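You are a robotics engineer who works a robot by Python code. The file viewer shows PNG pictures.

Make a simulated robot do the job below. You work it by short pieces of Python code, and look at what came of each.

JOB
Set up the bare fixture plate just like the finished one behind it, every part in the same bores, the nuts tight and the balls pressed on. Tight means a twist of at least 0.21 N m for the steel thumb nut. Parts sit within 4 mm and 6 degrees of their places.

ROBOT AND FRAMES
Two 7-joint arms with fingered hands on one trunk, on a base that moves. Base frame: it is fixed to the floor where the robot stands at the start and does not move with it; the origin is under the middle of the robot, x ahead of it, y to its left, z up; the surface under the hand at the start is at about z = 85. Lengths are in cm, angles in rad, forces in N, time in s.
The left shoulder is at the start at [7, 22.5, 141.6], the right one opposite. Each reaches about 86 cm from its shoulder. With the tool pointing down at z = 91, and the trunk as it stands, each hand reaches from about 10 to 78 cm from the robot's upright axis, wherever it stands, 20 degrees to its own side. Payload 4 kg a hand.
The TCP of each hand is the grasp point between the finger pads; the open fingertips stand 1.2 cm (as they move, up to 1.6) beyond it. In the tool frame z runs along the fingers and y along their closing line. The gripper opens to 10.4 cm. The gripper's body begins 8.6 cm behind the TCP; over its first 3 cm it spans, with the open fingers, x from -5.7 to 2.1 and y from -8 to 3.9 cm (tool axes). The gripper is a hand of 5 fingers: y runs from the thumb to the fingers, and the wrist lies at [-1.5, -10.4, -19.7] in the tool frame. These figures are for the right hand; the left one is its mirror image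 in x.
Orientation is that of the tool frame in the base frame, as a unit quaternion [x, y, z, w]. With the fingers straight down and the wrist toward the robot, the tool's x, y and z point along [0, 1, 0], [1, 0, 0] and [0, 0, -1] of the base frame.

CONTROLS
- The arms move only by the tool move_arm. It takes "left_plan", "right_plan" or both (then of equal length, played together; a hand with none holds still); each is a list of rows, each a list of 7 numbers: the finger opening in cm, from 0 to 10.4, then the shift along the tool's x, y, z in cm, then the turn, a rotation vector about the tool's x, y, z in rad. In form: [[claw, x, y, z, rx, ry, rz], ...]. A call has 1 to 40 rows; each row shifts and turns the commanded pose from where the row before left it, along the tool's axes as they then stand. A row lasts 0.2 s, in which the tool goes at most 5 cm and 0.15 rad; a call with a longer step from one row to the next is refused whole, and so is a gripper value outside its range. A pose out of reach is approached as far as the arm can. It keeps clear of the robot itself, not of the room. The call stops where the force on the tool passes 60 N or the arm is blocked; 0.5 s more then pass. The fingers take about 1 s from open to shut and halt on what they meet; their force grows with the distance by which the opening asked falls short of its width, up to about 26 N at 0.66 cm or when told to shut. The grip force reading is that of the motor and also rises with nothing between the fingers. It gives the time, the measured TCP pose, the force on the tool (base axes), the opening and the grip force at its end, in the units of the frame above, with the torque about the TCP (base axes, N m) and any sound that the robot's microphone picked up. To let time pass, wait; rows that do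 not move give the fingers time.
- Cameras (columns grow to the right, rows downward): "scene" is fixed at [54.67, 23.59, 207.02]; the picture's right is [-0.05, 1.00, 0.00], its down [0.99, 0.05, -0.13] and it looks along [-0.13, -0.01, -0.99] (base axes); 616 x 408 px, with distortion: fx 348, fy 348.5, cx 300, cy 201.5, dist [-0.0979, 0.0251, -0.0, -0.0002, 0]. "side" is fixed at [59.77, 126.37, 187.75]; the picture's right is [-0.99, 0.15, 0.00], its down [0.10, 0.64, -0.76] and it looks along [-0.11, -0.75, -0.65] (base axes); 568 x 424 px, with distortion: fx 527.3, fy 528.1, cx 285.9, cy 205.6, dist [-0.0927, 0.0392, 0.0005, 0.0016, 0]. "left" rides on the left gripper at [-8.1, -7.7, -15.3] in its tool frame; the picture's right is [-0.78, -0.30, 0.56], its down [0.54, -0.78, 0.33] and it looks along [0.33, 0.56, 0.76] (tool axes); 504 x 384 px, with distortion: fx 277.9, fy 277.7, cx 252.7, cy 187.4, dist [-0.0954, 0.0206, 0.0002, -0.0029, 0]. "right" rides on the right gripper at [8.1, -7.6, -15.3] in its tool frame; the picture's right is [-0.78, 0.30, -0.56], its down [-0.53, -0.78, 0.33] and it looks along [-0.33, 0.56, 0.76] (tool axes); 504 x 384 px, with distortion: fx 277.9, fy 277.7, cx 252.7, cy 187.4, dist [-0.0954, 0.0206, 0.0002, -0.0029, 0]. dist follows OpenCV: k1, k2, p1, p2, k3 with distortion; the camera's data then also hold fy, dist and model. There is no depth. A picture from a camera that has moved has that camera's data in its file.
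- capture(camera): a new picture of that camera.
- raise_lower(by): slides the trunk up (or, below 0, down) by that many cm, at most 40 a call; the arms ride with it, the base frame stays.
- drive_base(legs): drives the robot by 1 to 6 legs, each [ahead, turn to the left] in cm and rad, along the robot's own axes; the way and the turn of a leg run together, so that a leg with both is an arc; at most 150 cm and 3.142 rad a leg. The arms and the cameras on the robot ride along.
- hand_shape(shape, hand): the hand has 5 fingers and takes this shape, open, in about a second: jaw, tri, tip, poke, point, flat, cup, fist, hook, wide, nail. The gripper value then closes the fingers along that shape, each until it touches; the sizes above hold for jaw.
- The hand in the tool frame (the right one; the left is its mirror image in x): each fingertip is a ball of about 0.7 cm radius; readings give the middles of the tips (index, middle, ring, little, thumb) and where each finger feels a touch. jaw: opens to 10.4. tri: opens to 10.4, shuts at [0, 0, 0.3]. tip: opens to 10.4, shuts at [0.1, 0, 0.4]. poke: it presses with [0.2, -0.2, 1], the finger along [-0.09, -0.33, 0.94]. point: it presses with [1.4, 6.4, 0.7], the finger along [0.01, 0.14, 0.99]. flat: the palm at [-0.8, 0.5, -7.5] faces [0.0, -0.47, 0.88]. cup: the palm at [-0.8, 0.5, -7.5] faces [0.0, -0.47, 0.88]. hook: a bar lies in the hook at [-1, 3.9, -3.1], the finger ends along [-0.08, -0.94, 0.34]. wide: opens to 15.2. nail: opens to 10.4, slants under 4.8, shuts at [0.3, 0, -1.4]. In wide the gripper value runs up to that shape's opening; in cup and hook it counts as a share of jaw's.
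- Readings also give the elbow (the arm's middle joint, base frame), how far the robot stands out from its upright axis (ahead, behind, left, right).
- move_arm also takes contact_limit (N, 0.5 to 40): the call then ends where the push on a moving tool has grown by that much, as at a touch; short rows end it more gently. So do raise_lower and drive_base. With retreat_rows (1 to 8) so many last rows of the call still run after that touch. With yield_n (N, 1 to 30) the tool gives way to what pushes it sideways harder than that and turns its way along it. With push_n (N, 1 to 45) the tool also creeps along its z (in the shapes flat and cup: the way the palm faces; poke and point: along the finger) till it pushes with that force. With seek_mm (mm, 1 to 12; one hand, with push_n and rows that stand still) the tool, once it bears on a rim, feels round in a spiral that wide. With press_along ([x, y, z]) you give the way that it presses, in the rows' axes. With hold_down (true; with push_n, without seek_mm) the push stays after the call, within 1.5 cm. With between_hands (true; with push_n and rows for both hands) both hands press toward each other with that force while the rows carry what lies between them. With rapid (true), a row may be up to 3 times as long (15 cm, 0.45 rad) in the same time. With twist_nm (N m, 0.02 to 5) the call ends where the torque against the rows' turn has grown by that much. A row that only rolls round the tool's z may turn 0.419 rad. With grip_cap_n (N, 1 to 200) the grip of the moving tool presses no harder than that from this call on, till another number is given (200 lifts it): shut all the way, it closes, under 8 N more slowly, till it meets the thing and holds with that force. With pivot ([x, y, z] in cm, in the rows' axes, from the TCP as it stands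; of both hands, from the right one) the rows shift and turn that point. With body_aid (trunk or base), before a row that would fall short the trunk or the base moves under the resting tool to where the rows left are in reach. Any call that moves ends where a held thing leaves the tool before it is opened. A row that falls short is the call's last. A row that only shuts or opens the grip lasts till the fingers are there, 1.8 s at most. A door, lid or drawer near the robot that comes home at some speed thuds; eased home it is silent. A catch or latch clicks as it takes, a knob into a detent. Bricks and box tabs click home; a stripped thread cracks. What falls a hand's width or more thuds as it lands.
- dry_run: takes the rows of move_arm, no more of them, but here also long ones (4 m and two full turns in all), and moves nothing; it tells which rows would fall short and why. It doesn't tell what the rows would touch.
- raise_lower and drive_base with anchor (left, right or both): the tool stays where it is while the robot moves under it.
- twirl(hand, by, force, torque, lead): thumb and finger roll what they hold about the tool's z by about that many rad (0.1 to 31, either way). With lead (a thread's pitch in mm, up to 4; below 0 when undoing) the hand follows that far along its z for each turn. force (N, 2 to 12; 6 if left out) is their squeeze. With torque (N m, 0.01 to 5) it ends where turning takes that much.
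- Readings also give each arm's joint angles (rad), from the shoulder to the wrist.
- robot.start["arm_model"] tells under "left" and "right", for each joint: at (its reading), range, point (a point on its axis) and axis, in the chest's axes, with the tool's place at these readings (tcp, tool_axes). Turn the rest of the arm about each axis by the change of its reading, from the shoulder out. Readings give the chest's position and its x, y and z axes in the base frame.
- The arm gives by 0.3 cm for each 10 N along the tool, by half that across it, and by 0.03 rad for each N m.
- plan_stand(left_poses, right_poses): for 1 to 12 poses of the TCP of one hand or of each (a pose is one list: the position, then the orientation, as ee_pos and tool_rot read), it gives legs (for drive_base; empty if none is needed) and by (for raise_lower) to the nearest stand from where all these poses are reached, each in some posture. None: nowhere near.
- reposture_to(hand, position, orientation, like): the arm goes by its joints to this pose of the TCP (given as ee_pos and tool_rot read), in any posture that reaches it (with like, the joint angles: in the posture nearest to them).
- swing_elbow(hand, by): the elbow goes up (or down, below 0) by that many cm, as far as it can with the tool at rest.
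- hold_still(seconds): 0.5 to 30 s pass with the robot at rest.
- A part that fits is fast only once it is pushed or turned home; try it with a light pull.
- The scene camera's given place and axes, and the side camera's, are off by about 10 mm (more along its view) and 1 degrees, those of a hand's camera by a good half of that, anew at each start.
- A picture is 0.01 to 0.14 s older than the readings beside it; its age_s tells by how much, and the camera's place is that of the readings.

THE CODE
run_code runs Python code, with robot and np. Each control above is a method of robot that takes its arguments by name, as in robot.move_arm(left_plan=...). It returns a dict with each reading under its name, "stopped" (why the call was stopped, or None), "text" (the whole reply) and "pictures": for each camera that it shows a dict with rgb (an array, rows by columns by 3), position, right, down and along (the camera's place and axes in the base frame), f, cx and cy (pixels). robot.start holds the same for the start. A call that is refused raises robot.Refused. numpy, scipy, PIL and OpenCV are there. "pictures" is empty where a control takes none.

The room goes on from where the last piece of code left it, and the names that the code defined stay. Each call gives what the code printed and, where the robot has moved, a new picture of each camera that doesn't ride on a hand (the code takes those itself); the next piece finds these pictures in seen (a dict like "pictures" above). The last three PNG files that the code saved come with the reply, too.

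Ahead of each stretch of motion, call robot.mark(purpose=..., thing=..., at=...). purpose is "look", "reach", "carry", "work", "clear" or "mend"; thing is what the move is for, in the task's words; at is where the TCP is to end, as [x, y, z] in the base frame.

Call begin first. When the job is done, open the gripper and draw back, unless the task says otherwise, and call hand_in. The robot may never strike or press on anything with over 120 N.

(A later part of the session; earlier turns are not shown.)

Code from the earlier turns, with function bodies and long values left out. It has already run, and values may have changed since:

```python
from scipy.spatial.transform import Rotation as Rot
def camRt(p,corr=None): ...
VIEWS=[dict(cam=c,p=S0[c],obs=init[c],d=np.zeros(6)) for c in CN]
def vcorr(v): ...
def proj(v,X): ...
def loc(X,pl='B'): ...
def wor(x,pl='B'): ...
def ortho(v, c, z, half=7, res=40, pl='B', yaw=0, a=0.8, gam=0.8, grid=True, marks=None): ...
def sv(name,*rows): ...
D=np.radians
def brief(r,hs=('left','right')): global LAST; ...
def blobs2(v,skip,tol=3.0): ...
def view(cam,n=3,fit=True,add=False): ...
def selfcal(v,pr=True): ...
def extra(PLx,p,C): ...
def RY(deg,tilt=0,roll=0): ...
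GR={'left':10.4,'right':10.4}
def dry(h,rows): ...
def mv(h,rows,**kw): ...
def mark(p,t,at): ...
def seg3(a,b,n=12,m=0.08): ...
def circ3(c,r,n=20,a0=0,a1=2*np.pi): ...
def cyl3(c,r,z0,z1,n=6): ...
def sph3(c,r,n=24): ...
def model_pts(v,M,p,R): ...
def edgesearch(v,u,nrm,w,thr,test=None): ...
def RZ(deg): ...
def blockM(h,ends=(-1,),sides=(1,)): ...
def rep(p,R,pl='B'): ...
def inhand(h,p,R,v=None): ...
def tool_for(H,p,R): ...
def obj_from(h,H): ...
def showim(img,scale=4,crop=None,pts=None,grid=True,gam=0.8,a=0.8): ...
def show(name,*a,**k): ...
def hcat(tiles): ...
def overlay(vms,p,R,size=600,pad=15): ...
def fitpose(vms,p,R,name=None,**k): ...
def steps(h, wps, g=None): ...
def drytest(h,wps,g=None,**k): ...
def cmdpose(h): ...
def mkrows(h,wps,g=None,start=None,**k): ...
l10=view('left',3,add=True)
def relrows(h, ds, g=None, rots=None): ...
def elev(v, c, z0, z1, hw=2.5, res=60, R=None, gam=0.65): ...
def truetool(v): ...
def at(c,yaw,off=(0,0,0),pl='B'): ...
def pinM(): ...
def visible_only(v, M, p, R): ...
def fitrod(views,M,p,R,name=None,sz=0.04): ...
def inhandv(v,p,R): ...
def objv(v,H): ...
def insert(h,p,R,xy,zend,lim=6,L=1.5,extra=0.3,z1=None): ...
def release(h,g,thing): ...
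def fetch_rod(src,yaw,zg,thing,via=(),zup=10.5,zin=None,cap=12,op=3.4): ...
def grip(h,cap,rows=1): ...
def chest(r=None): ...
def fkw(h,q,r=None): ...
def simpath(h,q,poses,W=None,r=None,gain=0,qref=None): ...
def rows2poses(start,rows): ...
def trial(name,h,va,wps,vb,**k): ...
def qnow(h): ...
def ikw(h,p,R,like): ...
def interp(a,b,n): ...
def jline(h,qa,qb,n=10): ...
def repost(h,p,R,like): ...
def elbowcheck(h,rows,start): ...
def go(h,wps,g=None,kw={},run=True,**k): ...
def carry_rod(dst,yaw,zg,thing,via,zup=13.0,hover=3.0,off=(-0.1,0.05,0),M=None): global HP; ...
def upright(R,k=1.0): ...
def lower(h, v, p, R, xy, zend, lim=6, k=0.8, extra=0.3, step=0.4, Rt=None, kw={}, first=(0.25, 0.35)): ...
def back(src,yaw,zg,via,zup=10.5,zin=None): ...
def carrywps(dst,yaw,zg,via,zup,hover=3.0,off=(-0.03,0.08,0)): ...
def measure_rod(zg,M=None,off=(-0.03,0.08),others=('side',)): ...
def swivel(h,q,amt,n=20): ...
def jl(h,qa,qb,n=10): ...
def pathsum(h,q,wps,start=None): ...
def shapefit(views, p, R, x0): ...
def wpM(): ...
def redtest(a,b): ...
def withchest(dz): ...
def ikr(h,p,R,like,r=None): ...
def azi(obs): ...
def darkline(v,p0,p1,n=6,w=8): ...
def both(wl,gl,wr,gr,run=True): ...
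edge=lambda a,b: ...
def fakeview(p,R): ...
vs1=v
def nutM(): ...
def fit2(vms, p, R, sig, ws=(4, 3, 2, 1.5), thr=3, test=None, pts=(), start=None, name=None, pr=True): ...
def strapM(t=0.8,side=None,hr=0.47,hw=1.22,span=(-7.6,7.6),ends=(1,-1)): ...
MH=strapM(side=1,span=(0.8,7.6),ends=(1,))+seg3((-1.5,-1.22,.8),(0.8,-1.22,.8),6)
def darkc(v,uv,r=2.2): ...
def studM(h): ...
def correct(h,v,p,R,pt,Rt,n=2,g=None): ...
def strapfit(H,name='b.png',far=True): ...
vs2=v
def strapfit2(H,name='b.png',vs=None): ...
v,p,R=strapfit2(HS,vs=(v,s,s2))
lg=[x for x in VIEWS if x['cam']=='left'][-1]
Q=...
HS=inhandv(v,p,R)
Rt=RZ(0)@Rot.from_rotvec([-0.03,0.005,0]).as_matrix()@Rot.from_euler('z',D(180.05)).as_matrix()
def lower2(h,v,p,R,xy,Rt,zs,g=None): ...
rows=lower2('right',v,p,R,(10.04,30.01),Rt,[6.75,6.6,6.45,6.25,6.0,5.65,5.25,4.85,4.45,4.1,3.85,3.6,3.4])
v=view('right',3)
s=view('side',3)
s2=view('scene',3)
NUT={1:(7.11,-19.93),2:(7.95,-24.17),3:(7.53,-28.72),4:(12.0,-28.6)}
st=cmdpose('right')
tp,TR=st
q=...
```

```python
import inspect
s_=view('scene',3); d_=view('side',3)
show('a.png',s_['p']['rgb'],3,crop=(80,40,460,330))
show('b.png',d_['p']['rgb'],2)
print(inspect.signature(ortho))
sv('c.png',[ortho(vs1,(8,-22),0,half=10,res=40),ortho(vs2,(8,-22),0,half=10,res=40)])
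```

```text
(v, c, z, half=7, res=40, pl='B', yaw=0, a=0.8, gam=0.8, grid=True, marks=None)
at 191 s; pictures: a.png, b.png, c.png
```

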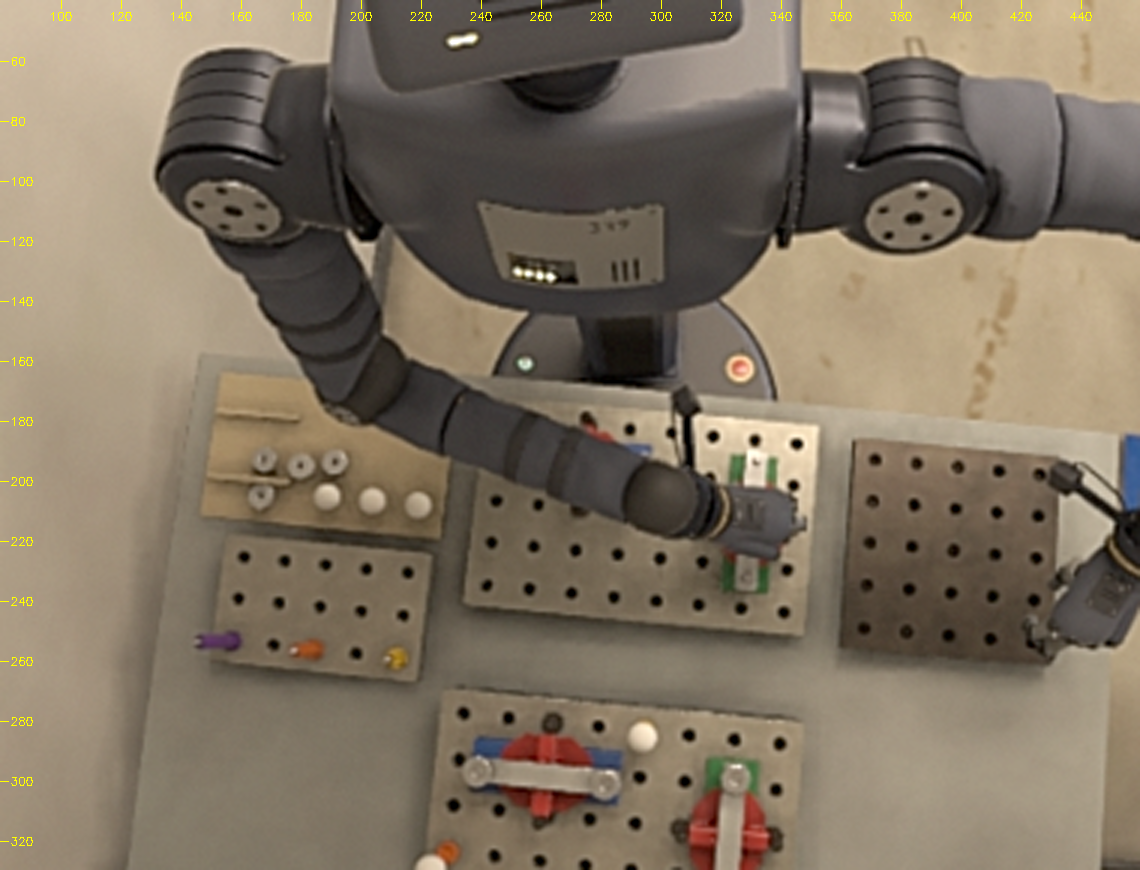

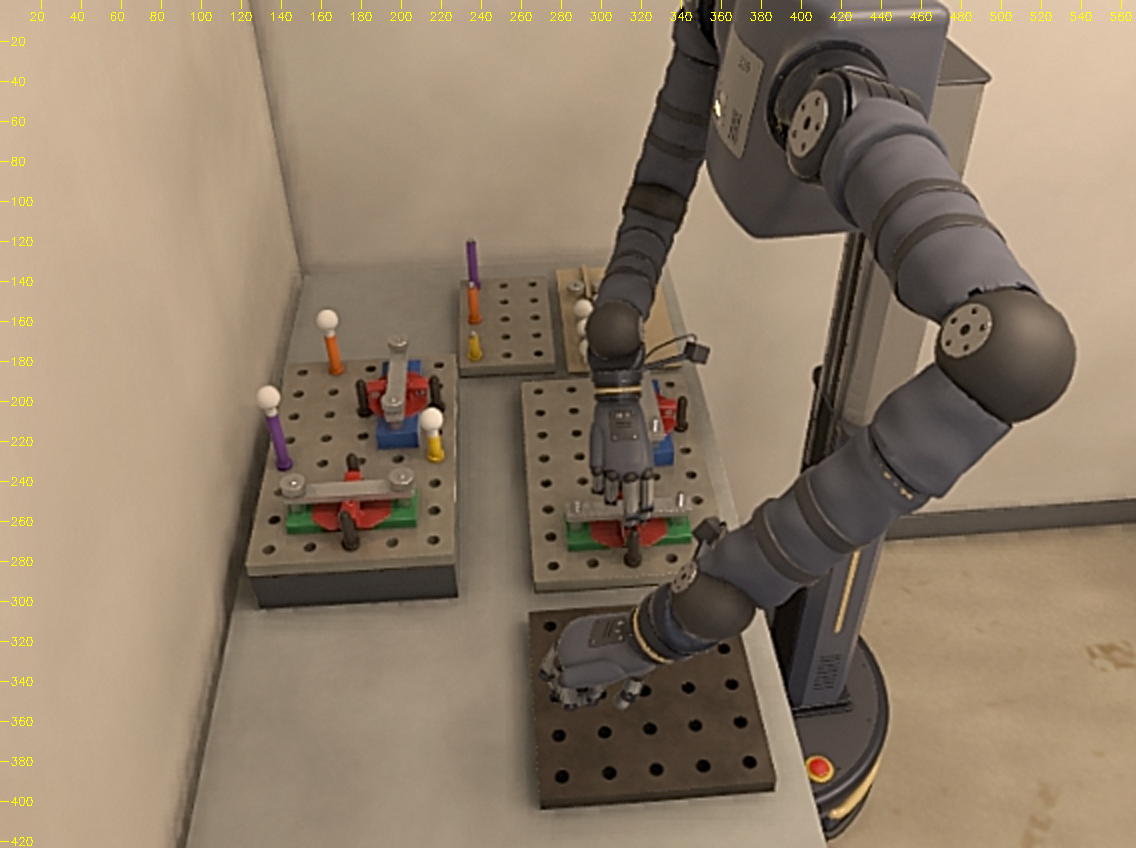

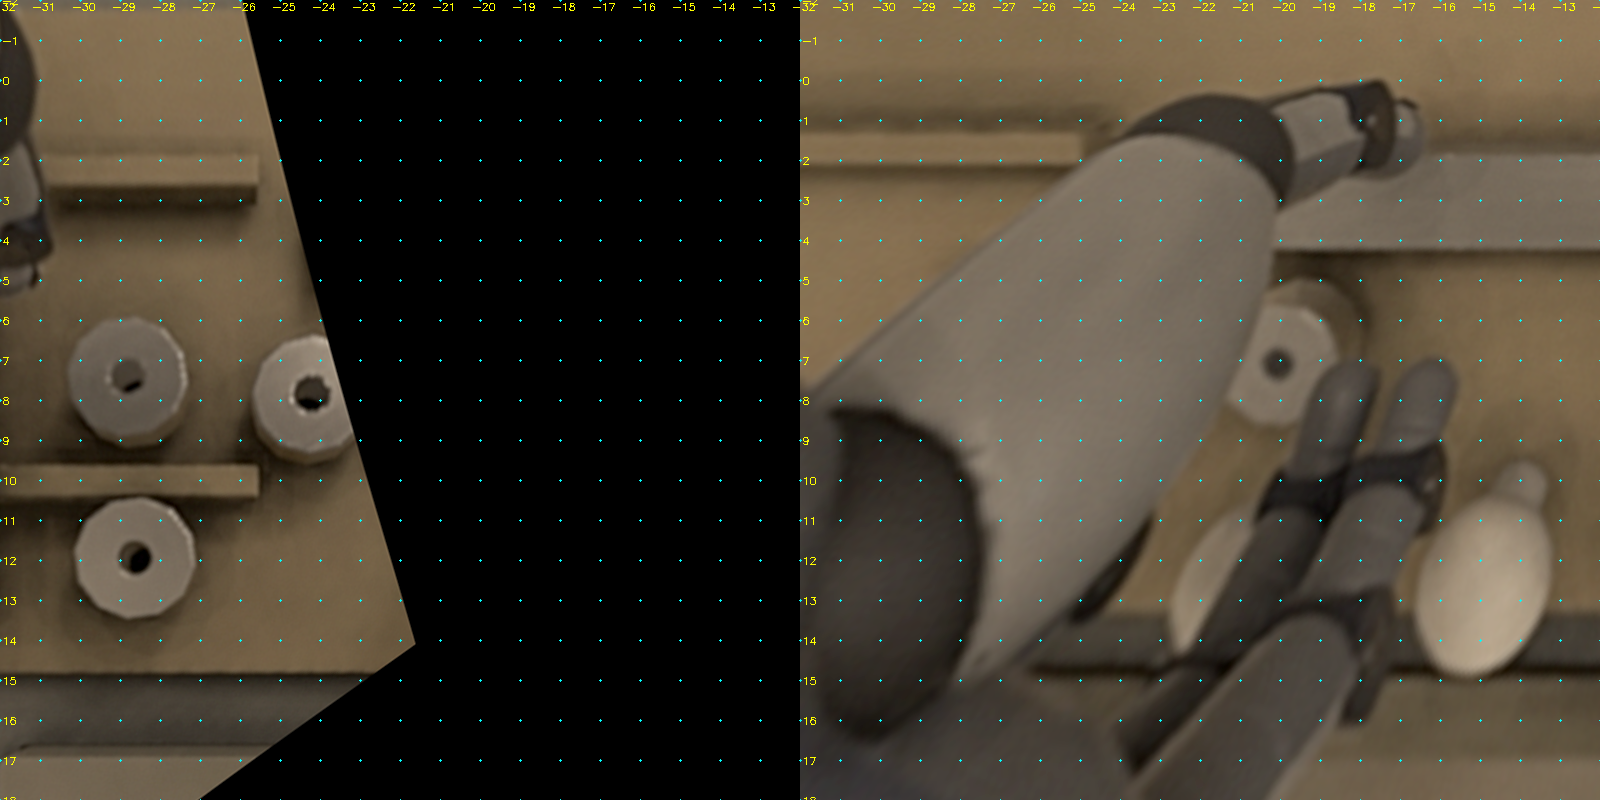

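```python
STUD={'b1':(4.96,16.59,7.5),'b2':(5.06,3.39,7.5),'g1':(3.44,30.02,6.3),'g2':(16.63,30.02,6.3)}
def P(x,y,z,yaw,v=None):
    a=at((x,y,z),yaw); return (a[0],a[1]) if v is None else (a[0],a[1],v)
tp,TR=cmdpose('right'); print(loc(tp))
l=loc(tp)
w1=[(tp+[0,0,2],TR,1.5),(tp+[0,0,4.9],TR,2.5),P(11,2,10.2,0),P(12,-20,8.5,-70),P(12,-28.6,4.5,-90,2.5)]
q=pathsum('right',qnow('right'),w1)
go('right',w1,run=False)
q=pathsum('right',q,[P(12,-28.6,-0.3,-90)])
for st,yaw in (('b2',0),('b1',10),('g1',80),('g2',80)):
    x,y,z=STUD[st]; print(st)
    q2=pathsum('right',q,[P(12,-28.6,5,-90),P(11,-12,10.3,-50),P(x,y,10.3,yaw),P(x,y,z+1,yaw)])
    q3=pathsum('right',q2,[P(x,y,10,yaw),P(8,-5,9.5,(yaw-67)/2-20),P(7.5,-28.7,4.5,-67),P(7.5,-28.7,-.3,-67)])
```

```text
[ 9.675 30.096  4.983]
   elbow y -16.2..-6.4 zmin 111.2 margin 0.19 end [  9.  -9. 114.] [-0.5   0.08  0.24  2.02 -0.46 -1.49  1.49]
  sim elbow y min -16.2 max -6.4, z min 111.2, wrist y min -14.8, margin 0.19, end [  9.  -9. 114.] [-0.5   0.08  0.24  2.02 -0.46 -1.49  1.49]
   29 rows every row is in reach
   elbow y -9.1..-9.0 zmin 113.6 margin 0.47 end [  9.  -9. 114.] [-0.47  0.07  0.22  1.85 -0.49 -1.36  1.57]
b2
   elbow y -15.4..-8.9 zmin 113.7 margin 0.16 end [  2. -15. 119.] [-0.74  0.32 -0.7   2.26 -0.78 -1.08  0.96]
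   elbow y -15.3..-4.4 zmin 119.0 margin 0.21 end [  2. -14. 119.] [-0.75  0.23  0.15  1.95 -0.4  -1.06  1.48]
b1
   elbow y -9.9..-6.7 zmin 113.7 margin 0.18 end [  6.  -7. 115.] [-0.57  0.07 -0.95  2.04 -0.88 -1.17  0.83]
   elbow y -15.8..-6.6 zmin 115.4 margin 0.23 end [  2. -15. 119.] [-0.76  0.27  0.12  1.95 -0.4  -1.08  1.53]
g1
   elbow y -14.4..-6.0 zmin 110.7 margin 0.17 end [ 24.  -6. 111.] [ 0.03  0.06 -1.23  1.8   0.11 -1.1  -0.1 ]
   elbow y -18.5..-6.1 zmin 110.7 margin 0.16 end [  3. -17. 120.] [-0.76  0.32  0.09  1.95 -0.39 -1.1   1.58]
g2
   elbow y -13.5..-5.4 zmin 111.1 margin 0.18 end [ 33.  -5. 112.] [ 0.3   0.04 -1.11  1.59  0.43 -1.06 -0.24]
   elbow y -18.6..-5.5 zmin 111.3 margin 0.17 end [  3. -17. 120.] [-0.76  0.33  0.08  1.95 -0.39 -1.1   1.59]
at 191 s; pictures: scene, side
```

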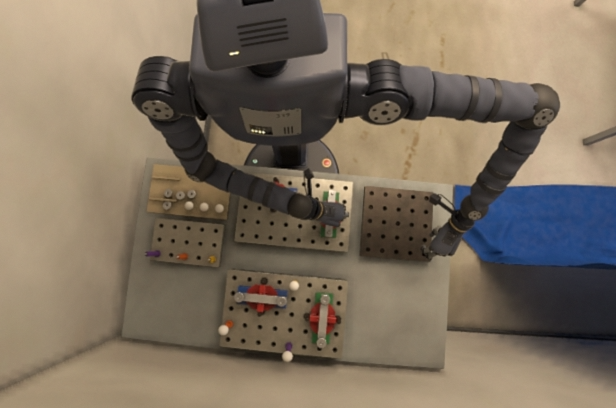

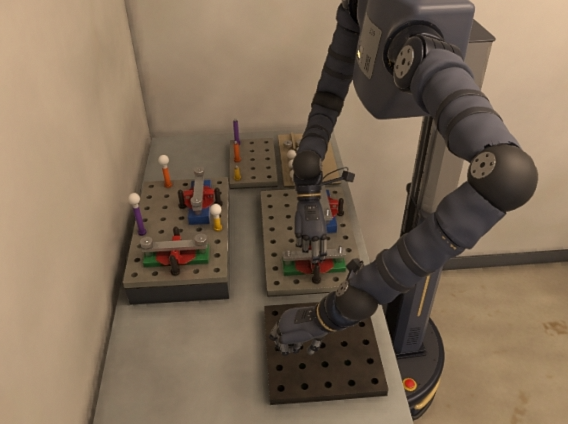

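```python
tp,TR=cmdpose('right')
w1=[(tp+[0,0,2],TR,1.5),(tp+[0,0,4.9],TR,2.5),P(11,2,10.2,0),P(12,-20,8.5,-70),P(12,-28.6,5.0,-90,2.5)]
mark('reach','thumb nut',wor((12,-28.6,-0.3)))
r=go('right',w1)
r=robot.hand_shape(shape='tip',hand='right'); GR['right']=10.4; brief(r,('right',)); print(r['right_fingertips'], r['right_joint angles'])
vn=view('right',3)
show('a.png',vn['p']['rgb'],2)
sv('b.png',[ortho(vn,(9,-26),0,half=7,res=55,marks=[(*NUT[k],1.5) for k in NUT])])
```

```text
sim elbow y min -16.2 max -6.4, z min 111.2, wrist y min -14.8, margin 0.19, end [  9.  -9. 114.] [-0.5   0.08  0.25  2.04 -0.46 -1.5   1.48]
t 196.9 stopped: None
  right loc [ 11.94 -28.57   5.02] yaw -90.2 zax [ 0.004  0.004 -1.   ] F [0.6, 0.0, -0.2] M [0.0, 0.01, 0.0] open 3.47 gf 0.0 elb [8.37, -14.13, 115.13]
  > right joints allow a turn about the tool's z of: [1.222, -6.283]
  > stops so far: 1
t 197.8 stopped: None
  right loc [ 11.95 -28.54   5.04] yaw -90.1 zax [ 0.002  0.002 -1.   ] F [1.0, -0.1, -0.5] M [0.0, 0.0, 0.01] open 9.64 gf 0.0 elb [8.37, -14.13, 115.13]
  > stops so far: 1
[[-0.02, 5.67, 0.24], [-0.81, -0.38, -4.35], [-2.58, -0.68, -5.59], [-3.7, -0.86, -6.18], [0.03, -5.89, 0.19]] [-0.532, 0.239, 0.14, 2.042, -0.368, -1.569, 1.641]
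right bores 4 rms before 0.56 after 0.07 d [-0.064 -0.015  0.064 -0.    -0.001  0.001]
at 198 s; pictures: scene, side, a.png, b.png
```

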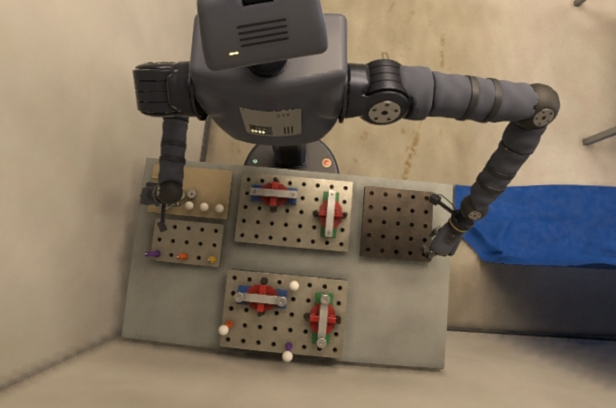

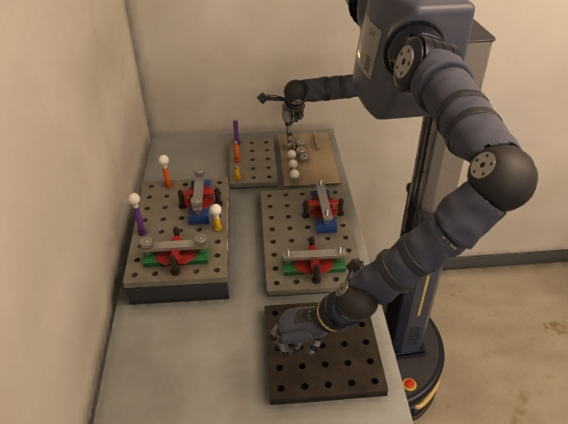

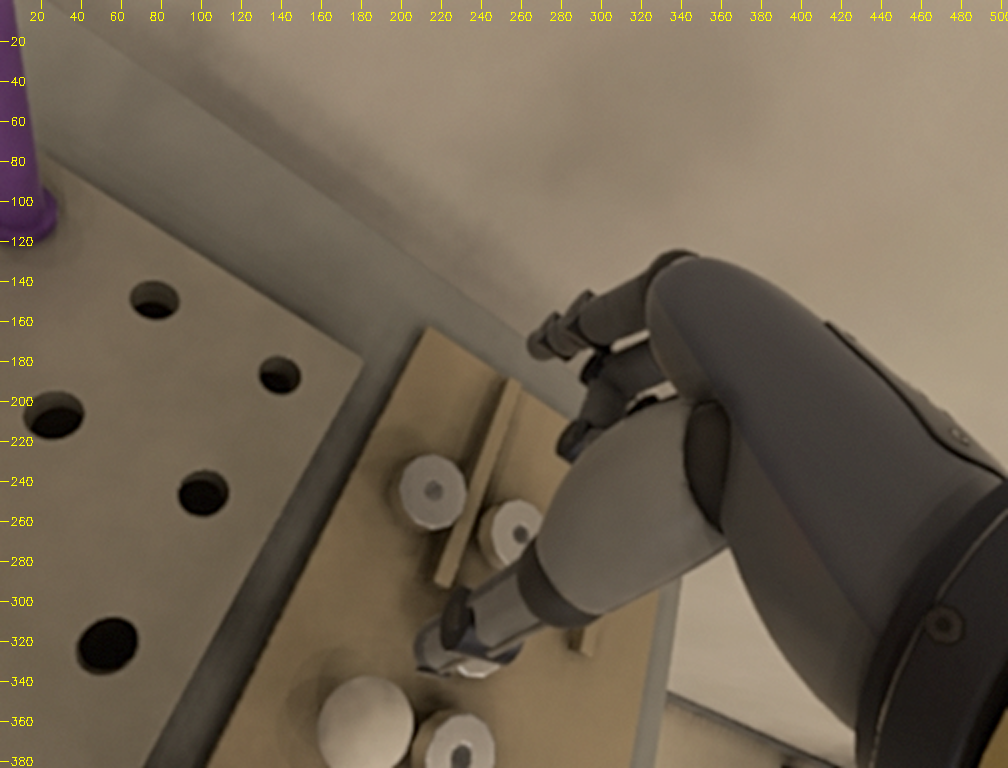

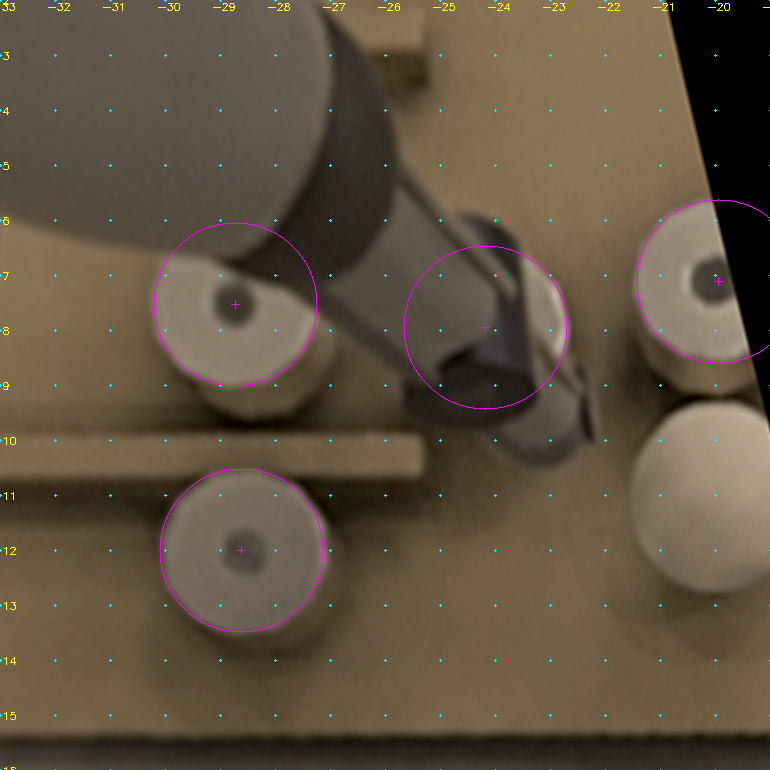

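```python
from scipy.ndimage import map_coordinates
def polar(v,c,z,r0=1.1,r1=1.9,nr=60,na=360):
    a=np.radians(np.arange(na)); rr=np.linspace(r0,r1,nr)
    X=np.stack([c[0]+rr[:,None]*np.cos(a),c[1]+rr[:,None]*np.sin(a),np.full((nr,na),z)],-1).reshape(-1,3)
    W=np.array([wor(x) for x in X]); uv=proj(v,W); g=v['p']['rgb'].astype(np.float32)
    im=np.stack([map_coordinates(g[...,k],[uv[:,1],uv[:,0]],order=3,mode='nearest') for k in range(3)],-1).reshape(nr,na,3)
    return im,rr
def flats(v,c,z=0):
    im,rr=polar(v,c,z); g=im[...,2]; d=np.abs(np.gradient(g,axis=0)); w=d**4; r=(w*rr[:,None]).sum(0)/w.sum(0)
    from scipy.ndimage import uniform_filter1d
    e=np.clip(r-uniform_filter1d(r,30,mode='wrap'),-.05,.05); a=np.radians(np.arange(360)); F=(e*np.exp(12j*a)).mean()*2
    vert=np.degrees(np.angle(F))/12
    return round((vert+15)%30,1),round(abs(F),4)
for k in NUT:
    print(k,[flats(v,NUT[k]) for v in (vs1,vs2,vn)])
sv('a.png',[ortho(vs1,NUT[k],0,half=2.2,res=80,grid=False,a=1.5) for k in (4,3,2)],[ortho(vn,NUT[k],0,half=2.2,res=80,grid=False,a=1.5) for k in (4,3,1)]+[ortho(vs2,NUT[1],0,half=2.2,res=80,grid=False,a=1.5)])
tp,TR=truetool(vn); print(loc(tp),loc(cmdpose('right')[0]))
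```

```text
1 [(np.float64(14.5), np.float64(0.011)), (np.float64(16.6), np.float64(0.0119)), (np.float64(22.3), np.float64(0.0174))]
2 [(np.float64(11.1), np.float64(0.0098)), (np.float64(23.7), np.float64(0.0061)), (np.float64(13.6), np.float64(0.0214))]
3 [(np.float64(8.3), np.float64(0.0105)), (np.float64(18.2), np.float64(0.0023)), (np.float64(8.6), np.float64(0.0222))]
4 [(np.float64(7.7), np.float64(0.0168)), (np.float64(10.9), np.float64(0.0102)), (np.float64(6.7), np.float64(0.0148))]
[ 11.998 -28.557   4.957] [ 11.946 -28.682   5.057]
at 198 s; pictures: scene, side, a.png
```

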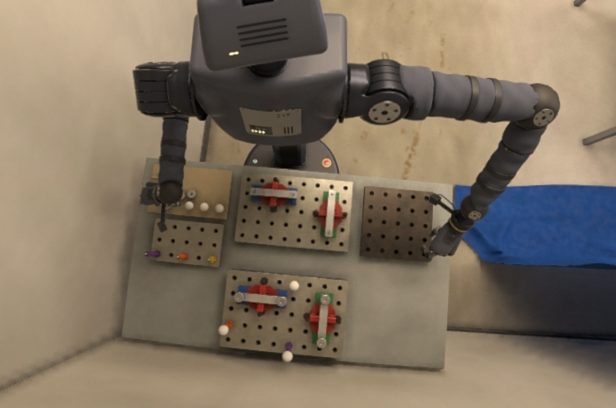

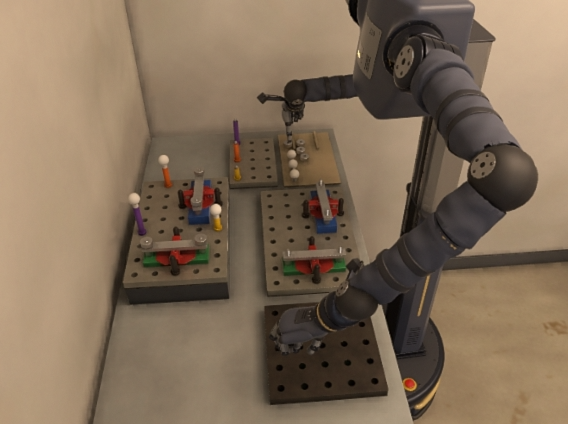

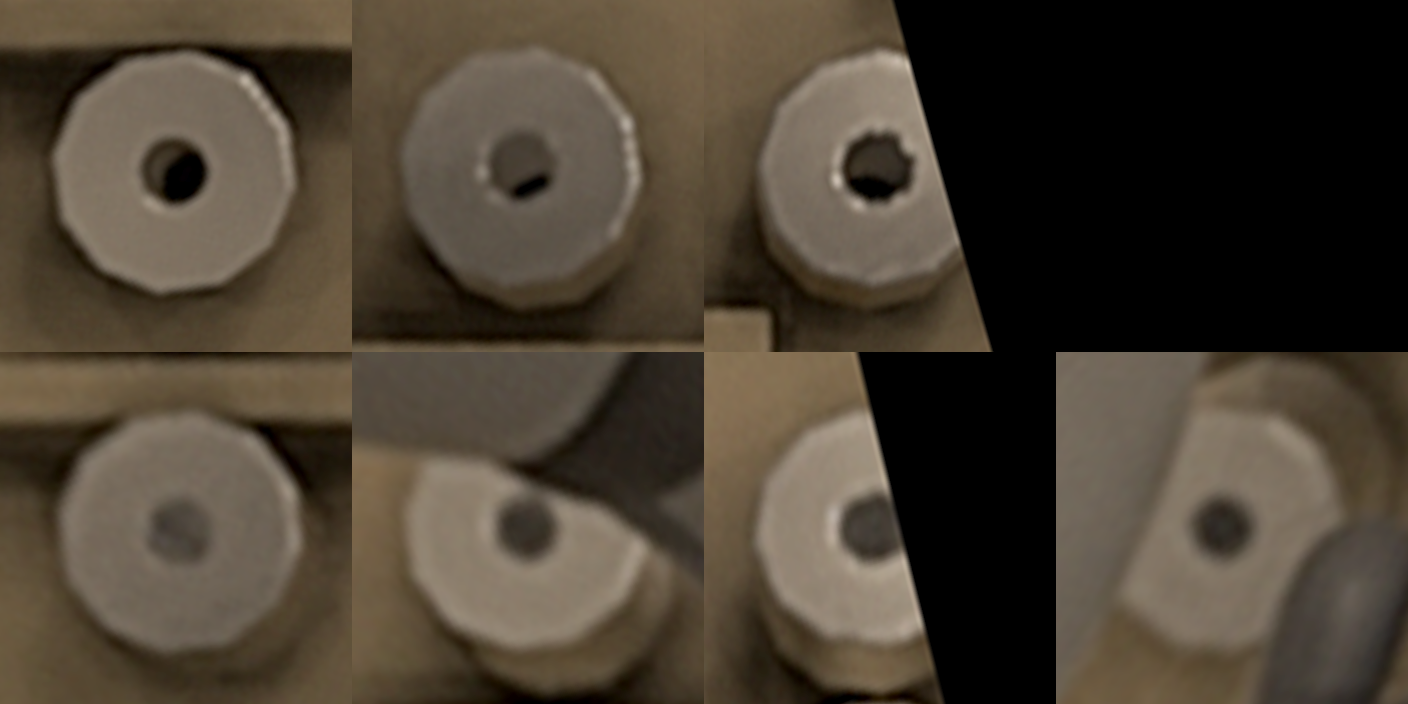

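```python
OFFN=(0.02,0.0,0)
def PN(x,y,z,yaw,v=None):
    a=at((x,y,z),yaw,OFFN); return (a[0],a[1]) if v is None else (a[0],a[1],v)
mark('reach','thumb nut',wor((12.02,-28.56,-0.15)))
r=go('right',[PN(12.02,-28.58,3.4,-84,0.4),PN(12.02,-28.58,1.6,-83,1.0),PN(12.02,-28.58,-0.12,-83,0.8)],g=4.0,gspan=(0,0.45))
print(r['right_fingertips'])
v=view('right',3); tp,TR=truetool(v); print(loc(tp))
show('a.png',v['p']['rgb'],4,crop=(130,130,380,350),pts=proj(v,np.array([tp+TR@np.array(f) for f in r['right_fingertips']]+[wor((12.02,-28.56,0))])))
```

```text
sim elbow y min -15.2 max -14.4, z min 115.2, wrist y min -15.0, margin 0.45, end [  8. -15. 115.] [-0.54  0.26  0.08  1.88 -0.39 -1.36  1.66]
t 200.2 stopped: None
  right loc [ 11.98 -28.6   -0.04] yaw -83.2 zax [-0.002 -0.    -1.   ] F [-0.5, 0.5, -0.5] M [0.04, 0.0, -0.03] open 3.83 gf 0.1 elb [8.07, -14.58, 115.42]
  > right joints allow a turn about the tool's z of: [3.665, -6.283]
  > stops so far: 1
[[-0.04, 2.7, 0.52], [-0.97, -0.48, -4.72], [-2.45, -0.78, -5.57], [-3.7, -0.86, -6.18], [0.02, -2.79, 0.27]]
right bores 4 rms before 1.57 after 0.08 d [ 0.062  0.054  0.009 -0.001  0.001 -0.001]
[ 11.864 -28.577  -0.016]
at 200 s; pictures: scene, side, a.png
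```

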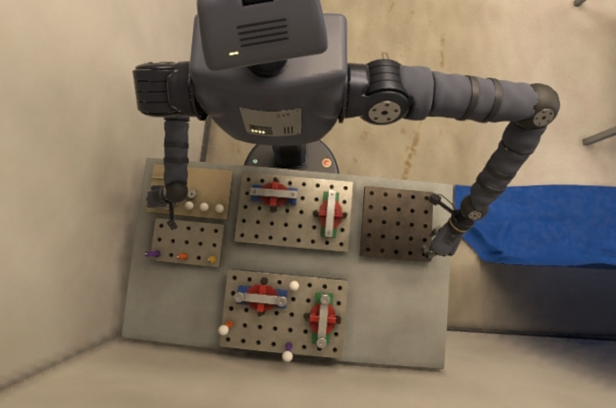

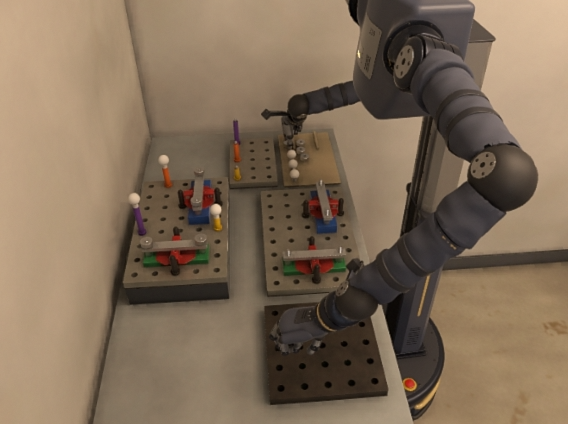

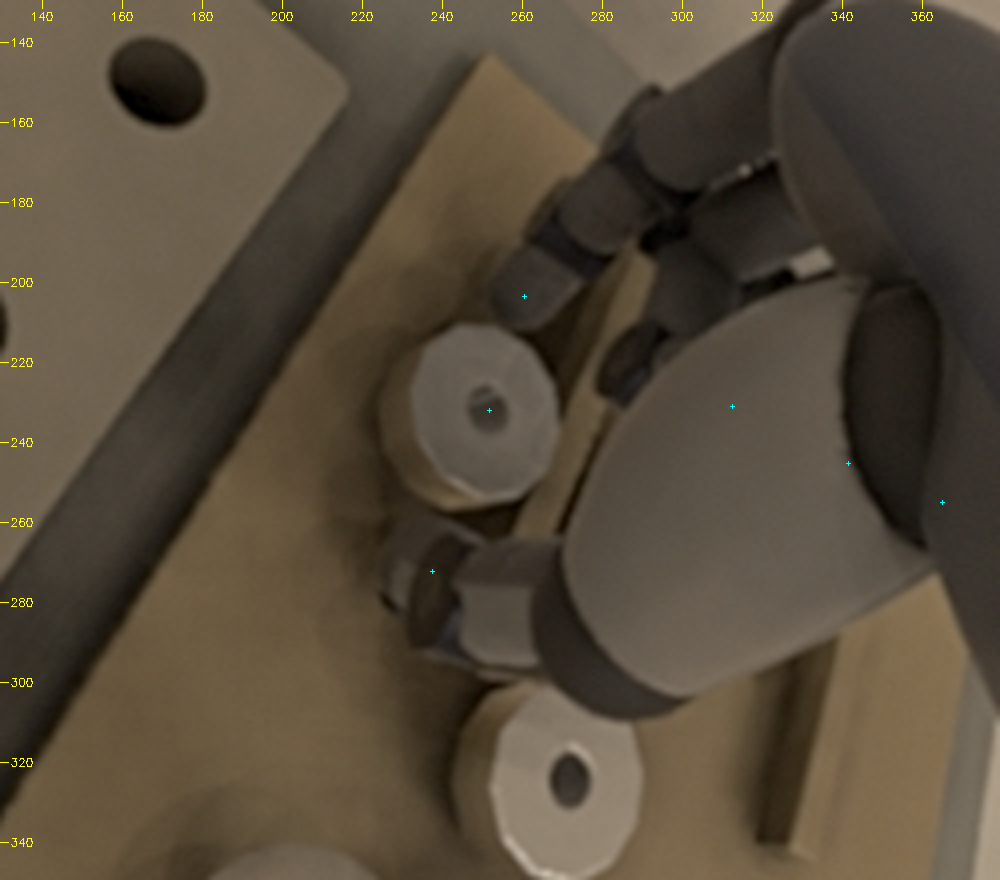

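```python
rows=relrows('right',[(0.1,0,-0.15)])+[[0,0,0,0,0,0,0]]
r=mv('right',rows,grip_cap_n=10); print(r['right_fingertips'])
v=view('right',3); tp,TR=truetool(v); print(loc(tp))
p,R=fit2([(v,nutM())],wor((12.02,-28.56,-1.6)),RZ(0),(.15,.15,.03,.02,.02,1e-3),name='b.png'); rep(p,R); Hn=inhandv(v,p,R); print(Hn[0]); vg=v
```

```text
t 201.9 stopped: None
  right loc [ 12.08 -28.51  -0.24] yaw -83.2 zax [-0.002 -0.    -1.   ] F [-0.7, -0.4, 0.0] M [0.01, 0.01, 0.01] open 2.35 gf 9.6 elb [8.09, -14.63, 115.33]
  > right_touch: [[-0.03, 1.38, 0.38], -, -, -, [0.04, -1.41, 0.29]]
  > right joints allow a turn about the tool's z of: [3.665, -6.283]
  > stops so far: 1
[[0.13, 1.67, 0.38], [-0.78, -0.38, -5.3], [-2.41, -0.69, -6.03], [-3.63, -0.8, -6.56], [0.06, -1.99, 0.26]]
right bores 4 rms before 1.38 after 0.07 d [-0.053  0.052  0.048 -0.003 -0.001  0.   ]
[ 12.05  -28.428  -0.337]
fit [ 0.003  0.069  0.001 -0.005 -0.002  0.   ] sd [0.031 0.034 0.029 0.015 0.016 0.001] n [42] med 0.30
obj loc [ 12.02 -28.49  -1.6 ] yaw 0.00 up [-0.002  0.005  1.   ]
[-0.031  0.063  1.262]
at 202 s; pictures: scene, side, b.png
```

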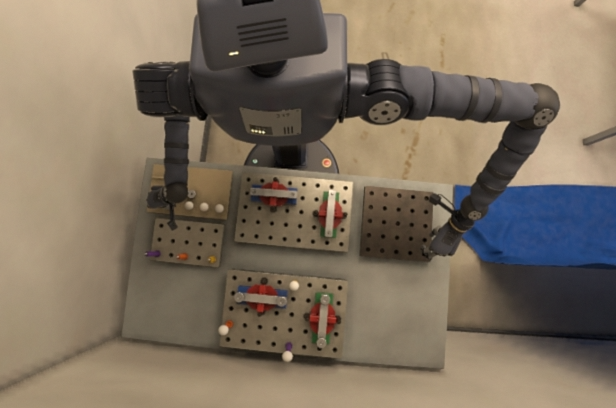

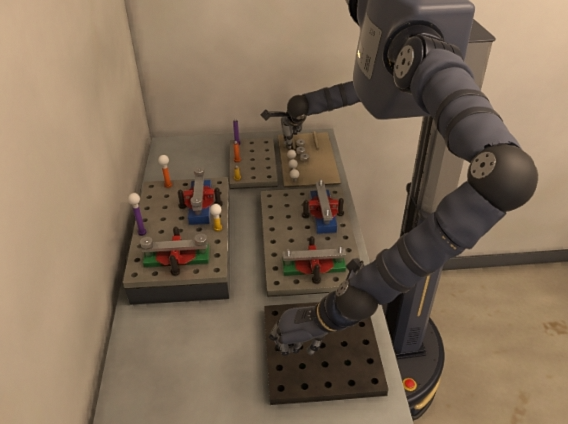

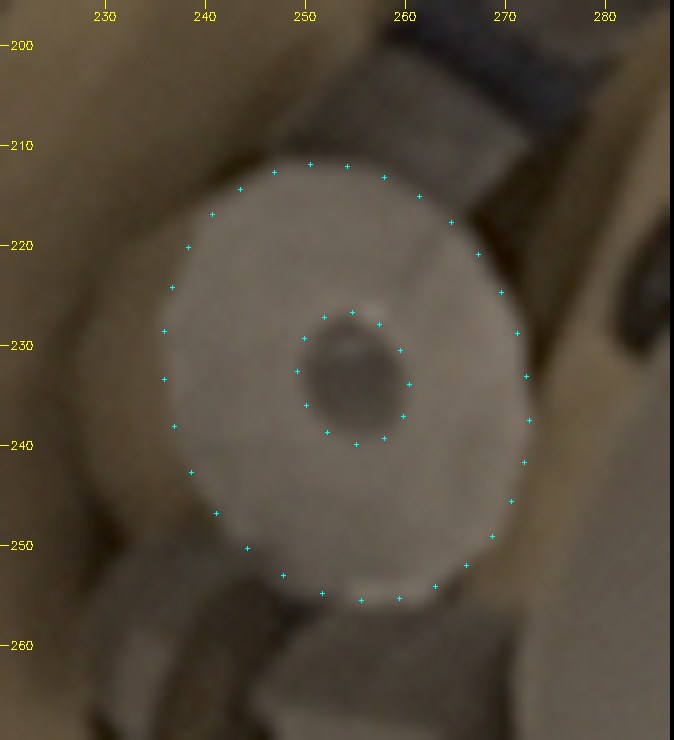

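```python
def PH(H,x,y,zb,yaw,v=None):
    # tool pose that puts the held thing's origin at (x,y,zb)
    R=RY(yaw); p=wor((x,y,zb))-R@H[0]; return (p,R) if v is None else (p,R,v)
tp,TR=cmdpose('right'); x,y,z=STUD['b2']
w=[(tp+[0,0,2.0],TR,1.2),(tp+[0,0,4.8],TR,2.5),P(8,-14,8.6,-45),PH(Hn,x+0.3,y-4,z+1.3,-7,2.5),PH(Hn,x,y,z+1.0,0,1.5)]
mark('carry','thumb nut',w[-1][0]-[0,0,1])
r=go('right',w)
v=view('right',3,add=True); tp,TR=truetool(v); print(loc(tp)); p,R=objv(v,Hn); rep(p,R)
show('a.png',v['p']['rgb'],2)
p,R=fit2([(v,nutM())],p,R,(.1,.1,.05,.05,.05,1e-3),name='b.png'); rep(p,R); print(inhandv(v,p,R)[0])
```

```text
sim elbow y min -18.7 max -14.6, z min 115.3, wrist y min -15.0, margin 0.16, end [  4. -17. 119.] [-0.7   0.38 -0.77  2.3  -0.78 -1.17  1.  ]
t 205.9 stopped: None
  right loc [5.13 3.48 9.73] yaw 0.2 zax [ 0.  0. -1.] F [0.3, 0.0, -1.4] M [0.02, -0.02, -0.02] open 2.35 gf 10.3 elb [3.8, -16.98, 118.7]
  > right_touch: [[0.0, 1.34, 0.44], -, -, -, [0.09, -1.54, 0.29]]
  > right joints allow a turn about the tool's z of: [0.873, -5.76]
  > stops so far: 1
right bores 13 rms before 0.86 after 0.08 d [-0.003  0.06  -0.024 -0.003  0.001  0.002]
[5.033 3.423 9.727]
obj loc [5.1  3.39 8.47] yaw 83.32 up [-0.007 -0.003  1.   ]
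fit [ 0.033  0.06  -0.025  0.002 -0.026  0.   ] sd [0.049 0.051 0.045 0.025 0.025 0.001] n [34] med 0.24
obj loc [5.04 3.43 8.44] yaw 83.32 up [-0.009 -0.029  1.   ]
[0.009 0.008 1.287]
at 206 s; pictures: scene, side, a.png, b.png
```

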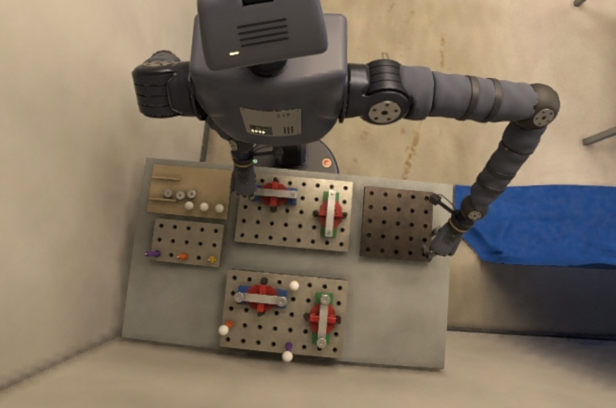

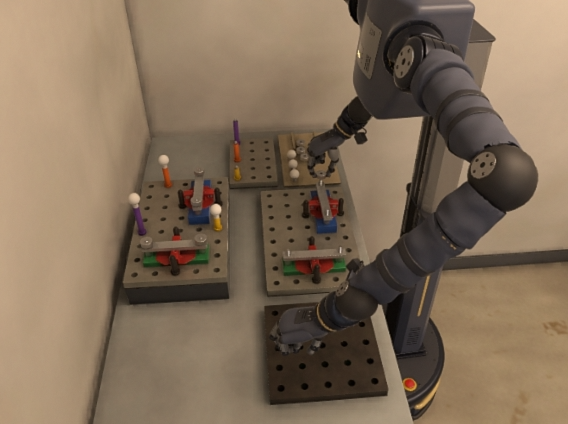

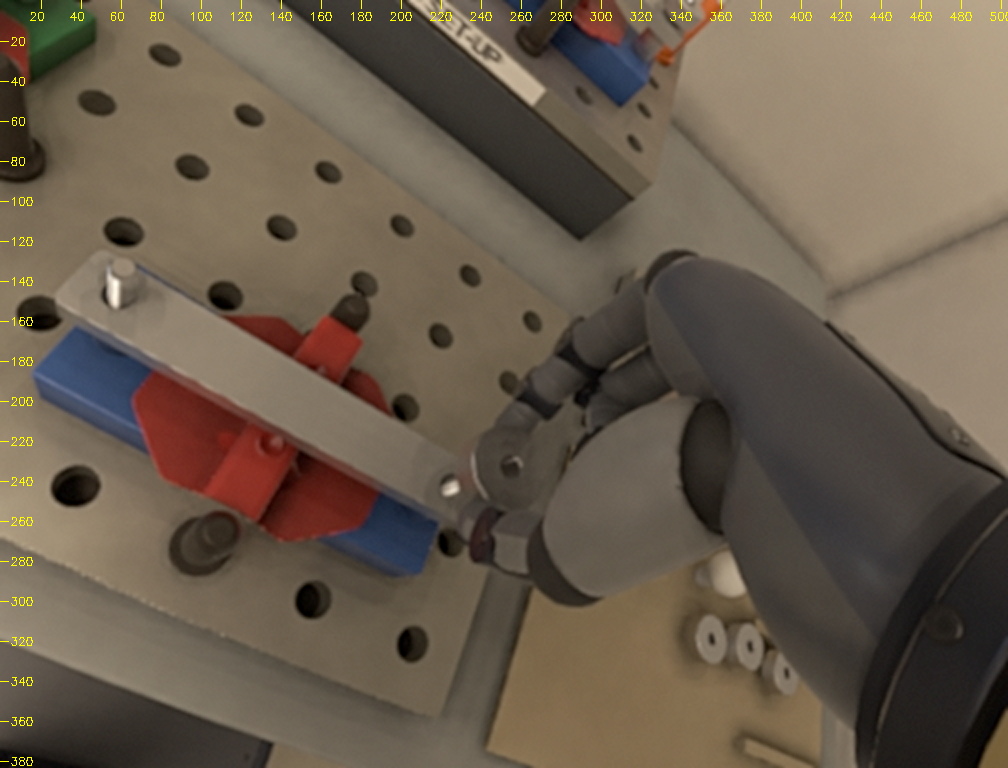

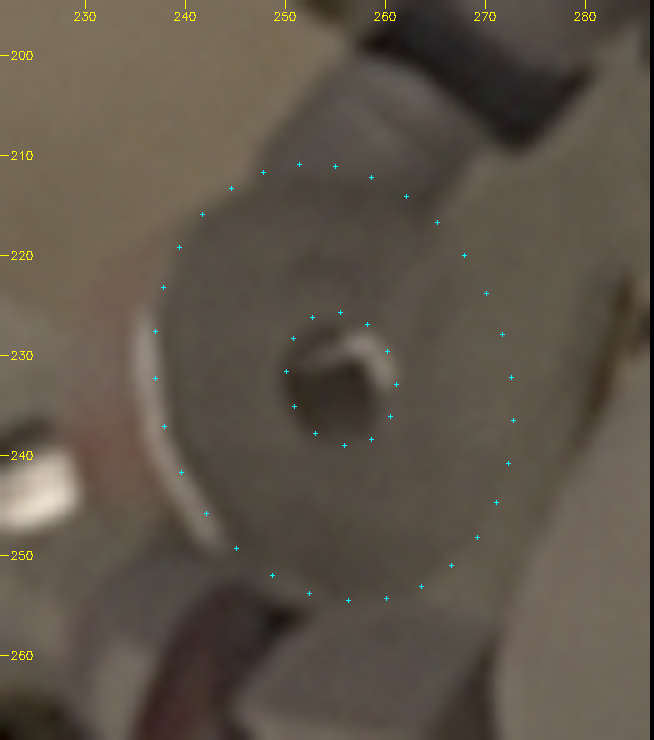

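```python
def nutpts(v,p,R):
    M=circ3((0,0,1.6),1.48,24)+circ3((0,0,1.6),0.42,8)+circ3((0,0,0),1.48,24)
    return model_pts(v,M,p,R)[0]
def studpts(v,k):
    x,y,z=STUD[k]; M=cyl3((0,0),0.4,-1.9,0,5)+circ3((0,0,0),0.4,8)
    return model_pts(v,M,wor((x,y,z)),RZ(0))[0]
p0,R0=objv(v,Hn); pg,Rg=objv(vg,Hn)
sv('a.png',hcat([showim(vg['p']['rgb'],9,crop=(212,200,285,270),pts=nutpts(vg,pg,Rg),gam=0.6,a=1.2),showim(v['p']['rgb'],9,crop=(212,200,285,270),pts=np.r_[nutpts(v,p0,R0),studpts(v,'b2')],gam=0.6,a=1.2)]))
d_=view('side',4)
u=proj(d_,p0)[0]
sv('b.png',hcat([showim(d_['p']['rgb'],14,crop=(u[0]-22,u[1]-22,u[0]+22,u[1]+22)),showim(d_['p']['rgb'],14,crop=(u[0]-22,u[1]-22,u[0]+22,u[1]+22),pts=np.r_[nutpts(d_,p0,R0)[::2],studpts(d_,'b2')[:10]])]))
show('c.png',v['p']['rgb'],14,crop=(35,115,85,170),pts=studpts(v,'b1'))
```

```text
at 206 s; pictures: a.png, b.png, c.png
```

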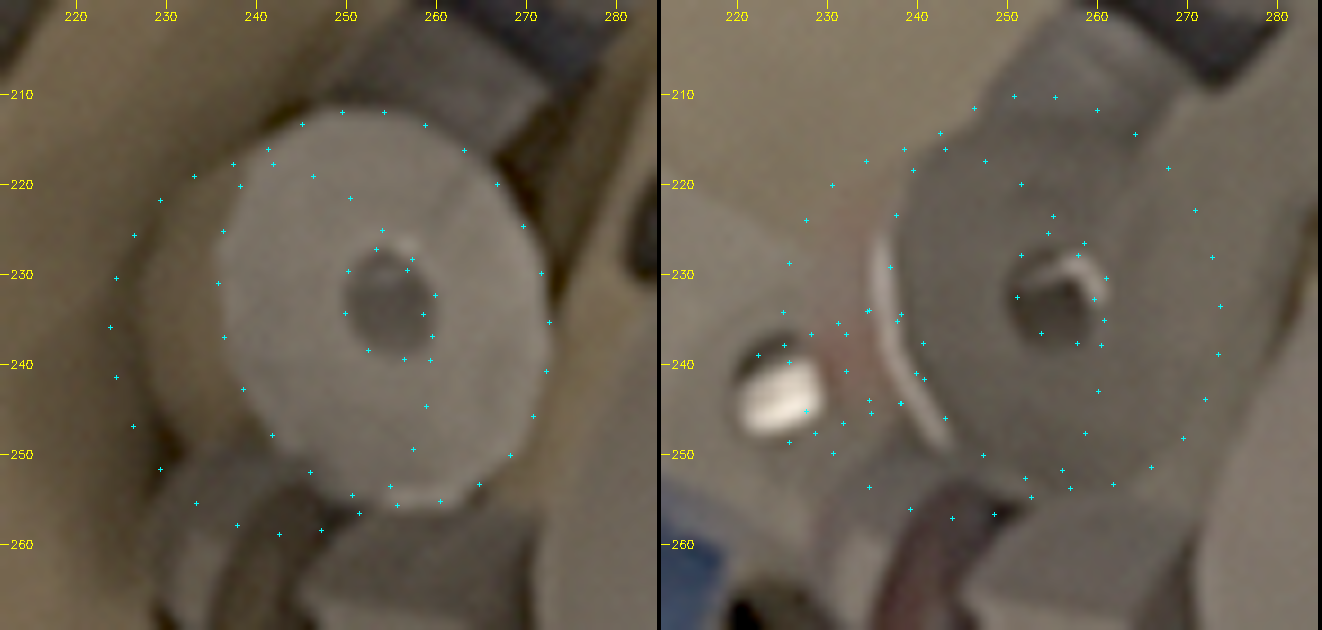

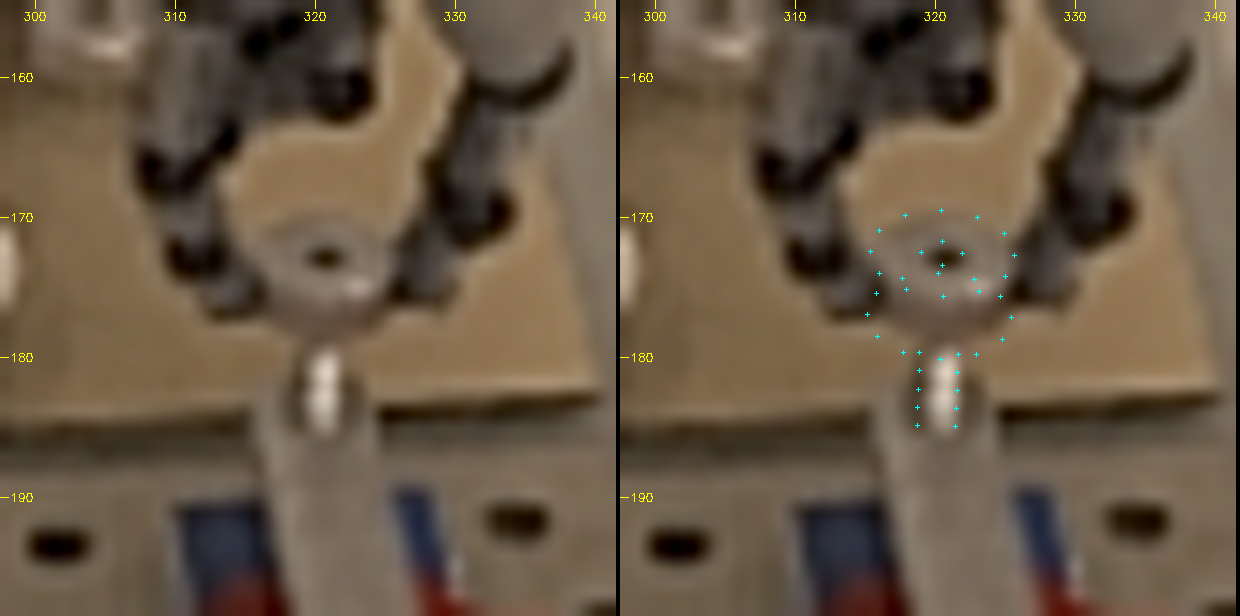

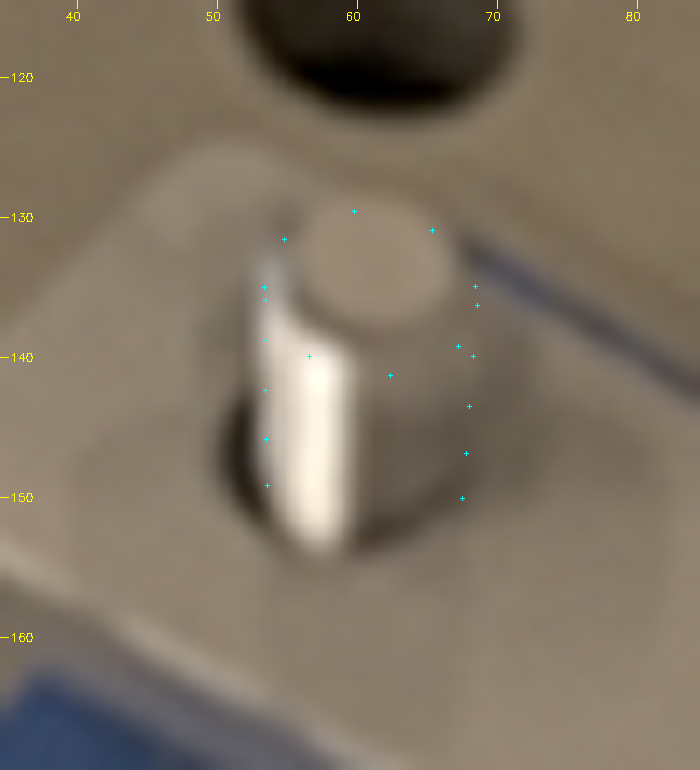

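```python
def incam(v,p,R):
    Rc,tc=camRt(v['p'],vcorr(v)); return Rc.T@(p-tc),Rc.T@R
def fromcam(v,H):
    Rc,tc=camRt(v['p'],vcorr(v)); return tc+Rc@H[0],Rc@H[1]
Hc=incam(vg,pg,Rg); p,R=fromcam(v,Hc); rep(p,R); print(inhandv(v,p,R)[0])
print(darkc(vg,(254.5,233.5),5.5),darkc(v,(255,233.5),5.5))
sv('a.png',hcat([showim(v['p']['rgb'],9,crop=(212,200,285,270),pts=np.r_[nutpts(v,p,R),studpts(v,'b2')],gam=0.6,a=1.2),elev(vg,pg,-0.5,2.5,hw=2.2,res=130)]))
print(loc(cmdpose('right')[0]))
```

```text
obj loc [4.96 3.41 8.42] yaw 83.13 up [-0.007 -0.006  1.   ]
[-0.009 -0.076  1.312]
[254.832 233.611] [254.259 234.166]
[5.047 3.373 9.712]
at 206 s; pictures: scene, side, a.png
```

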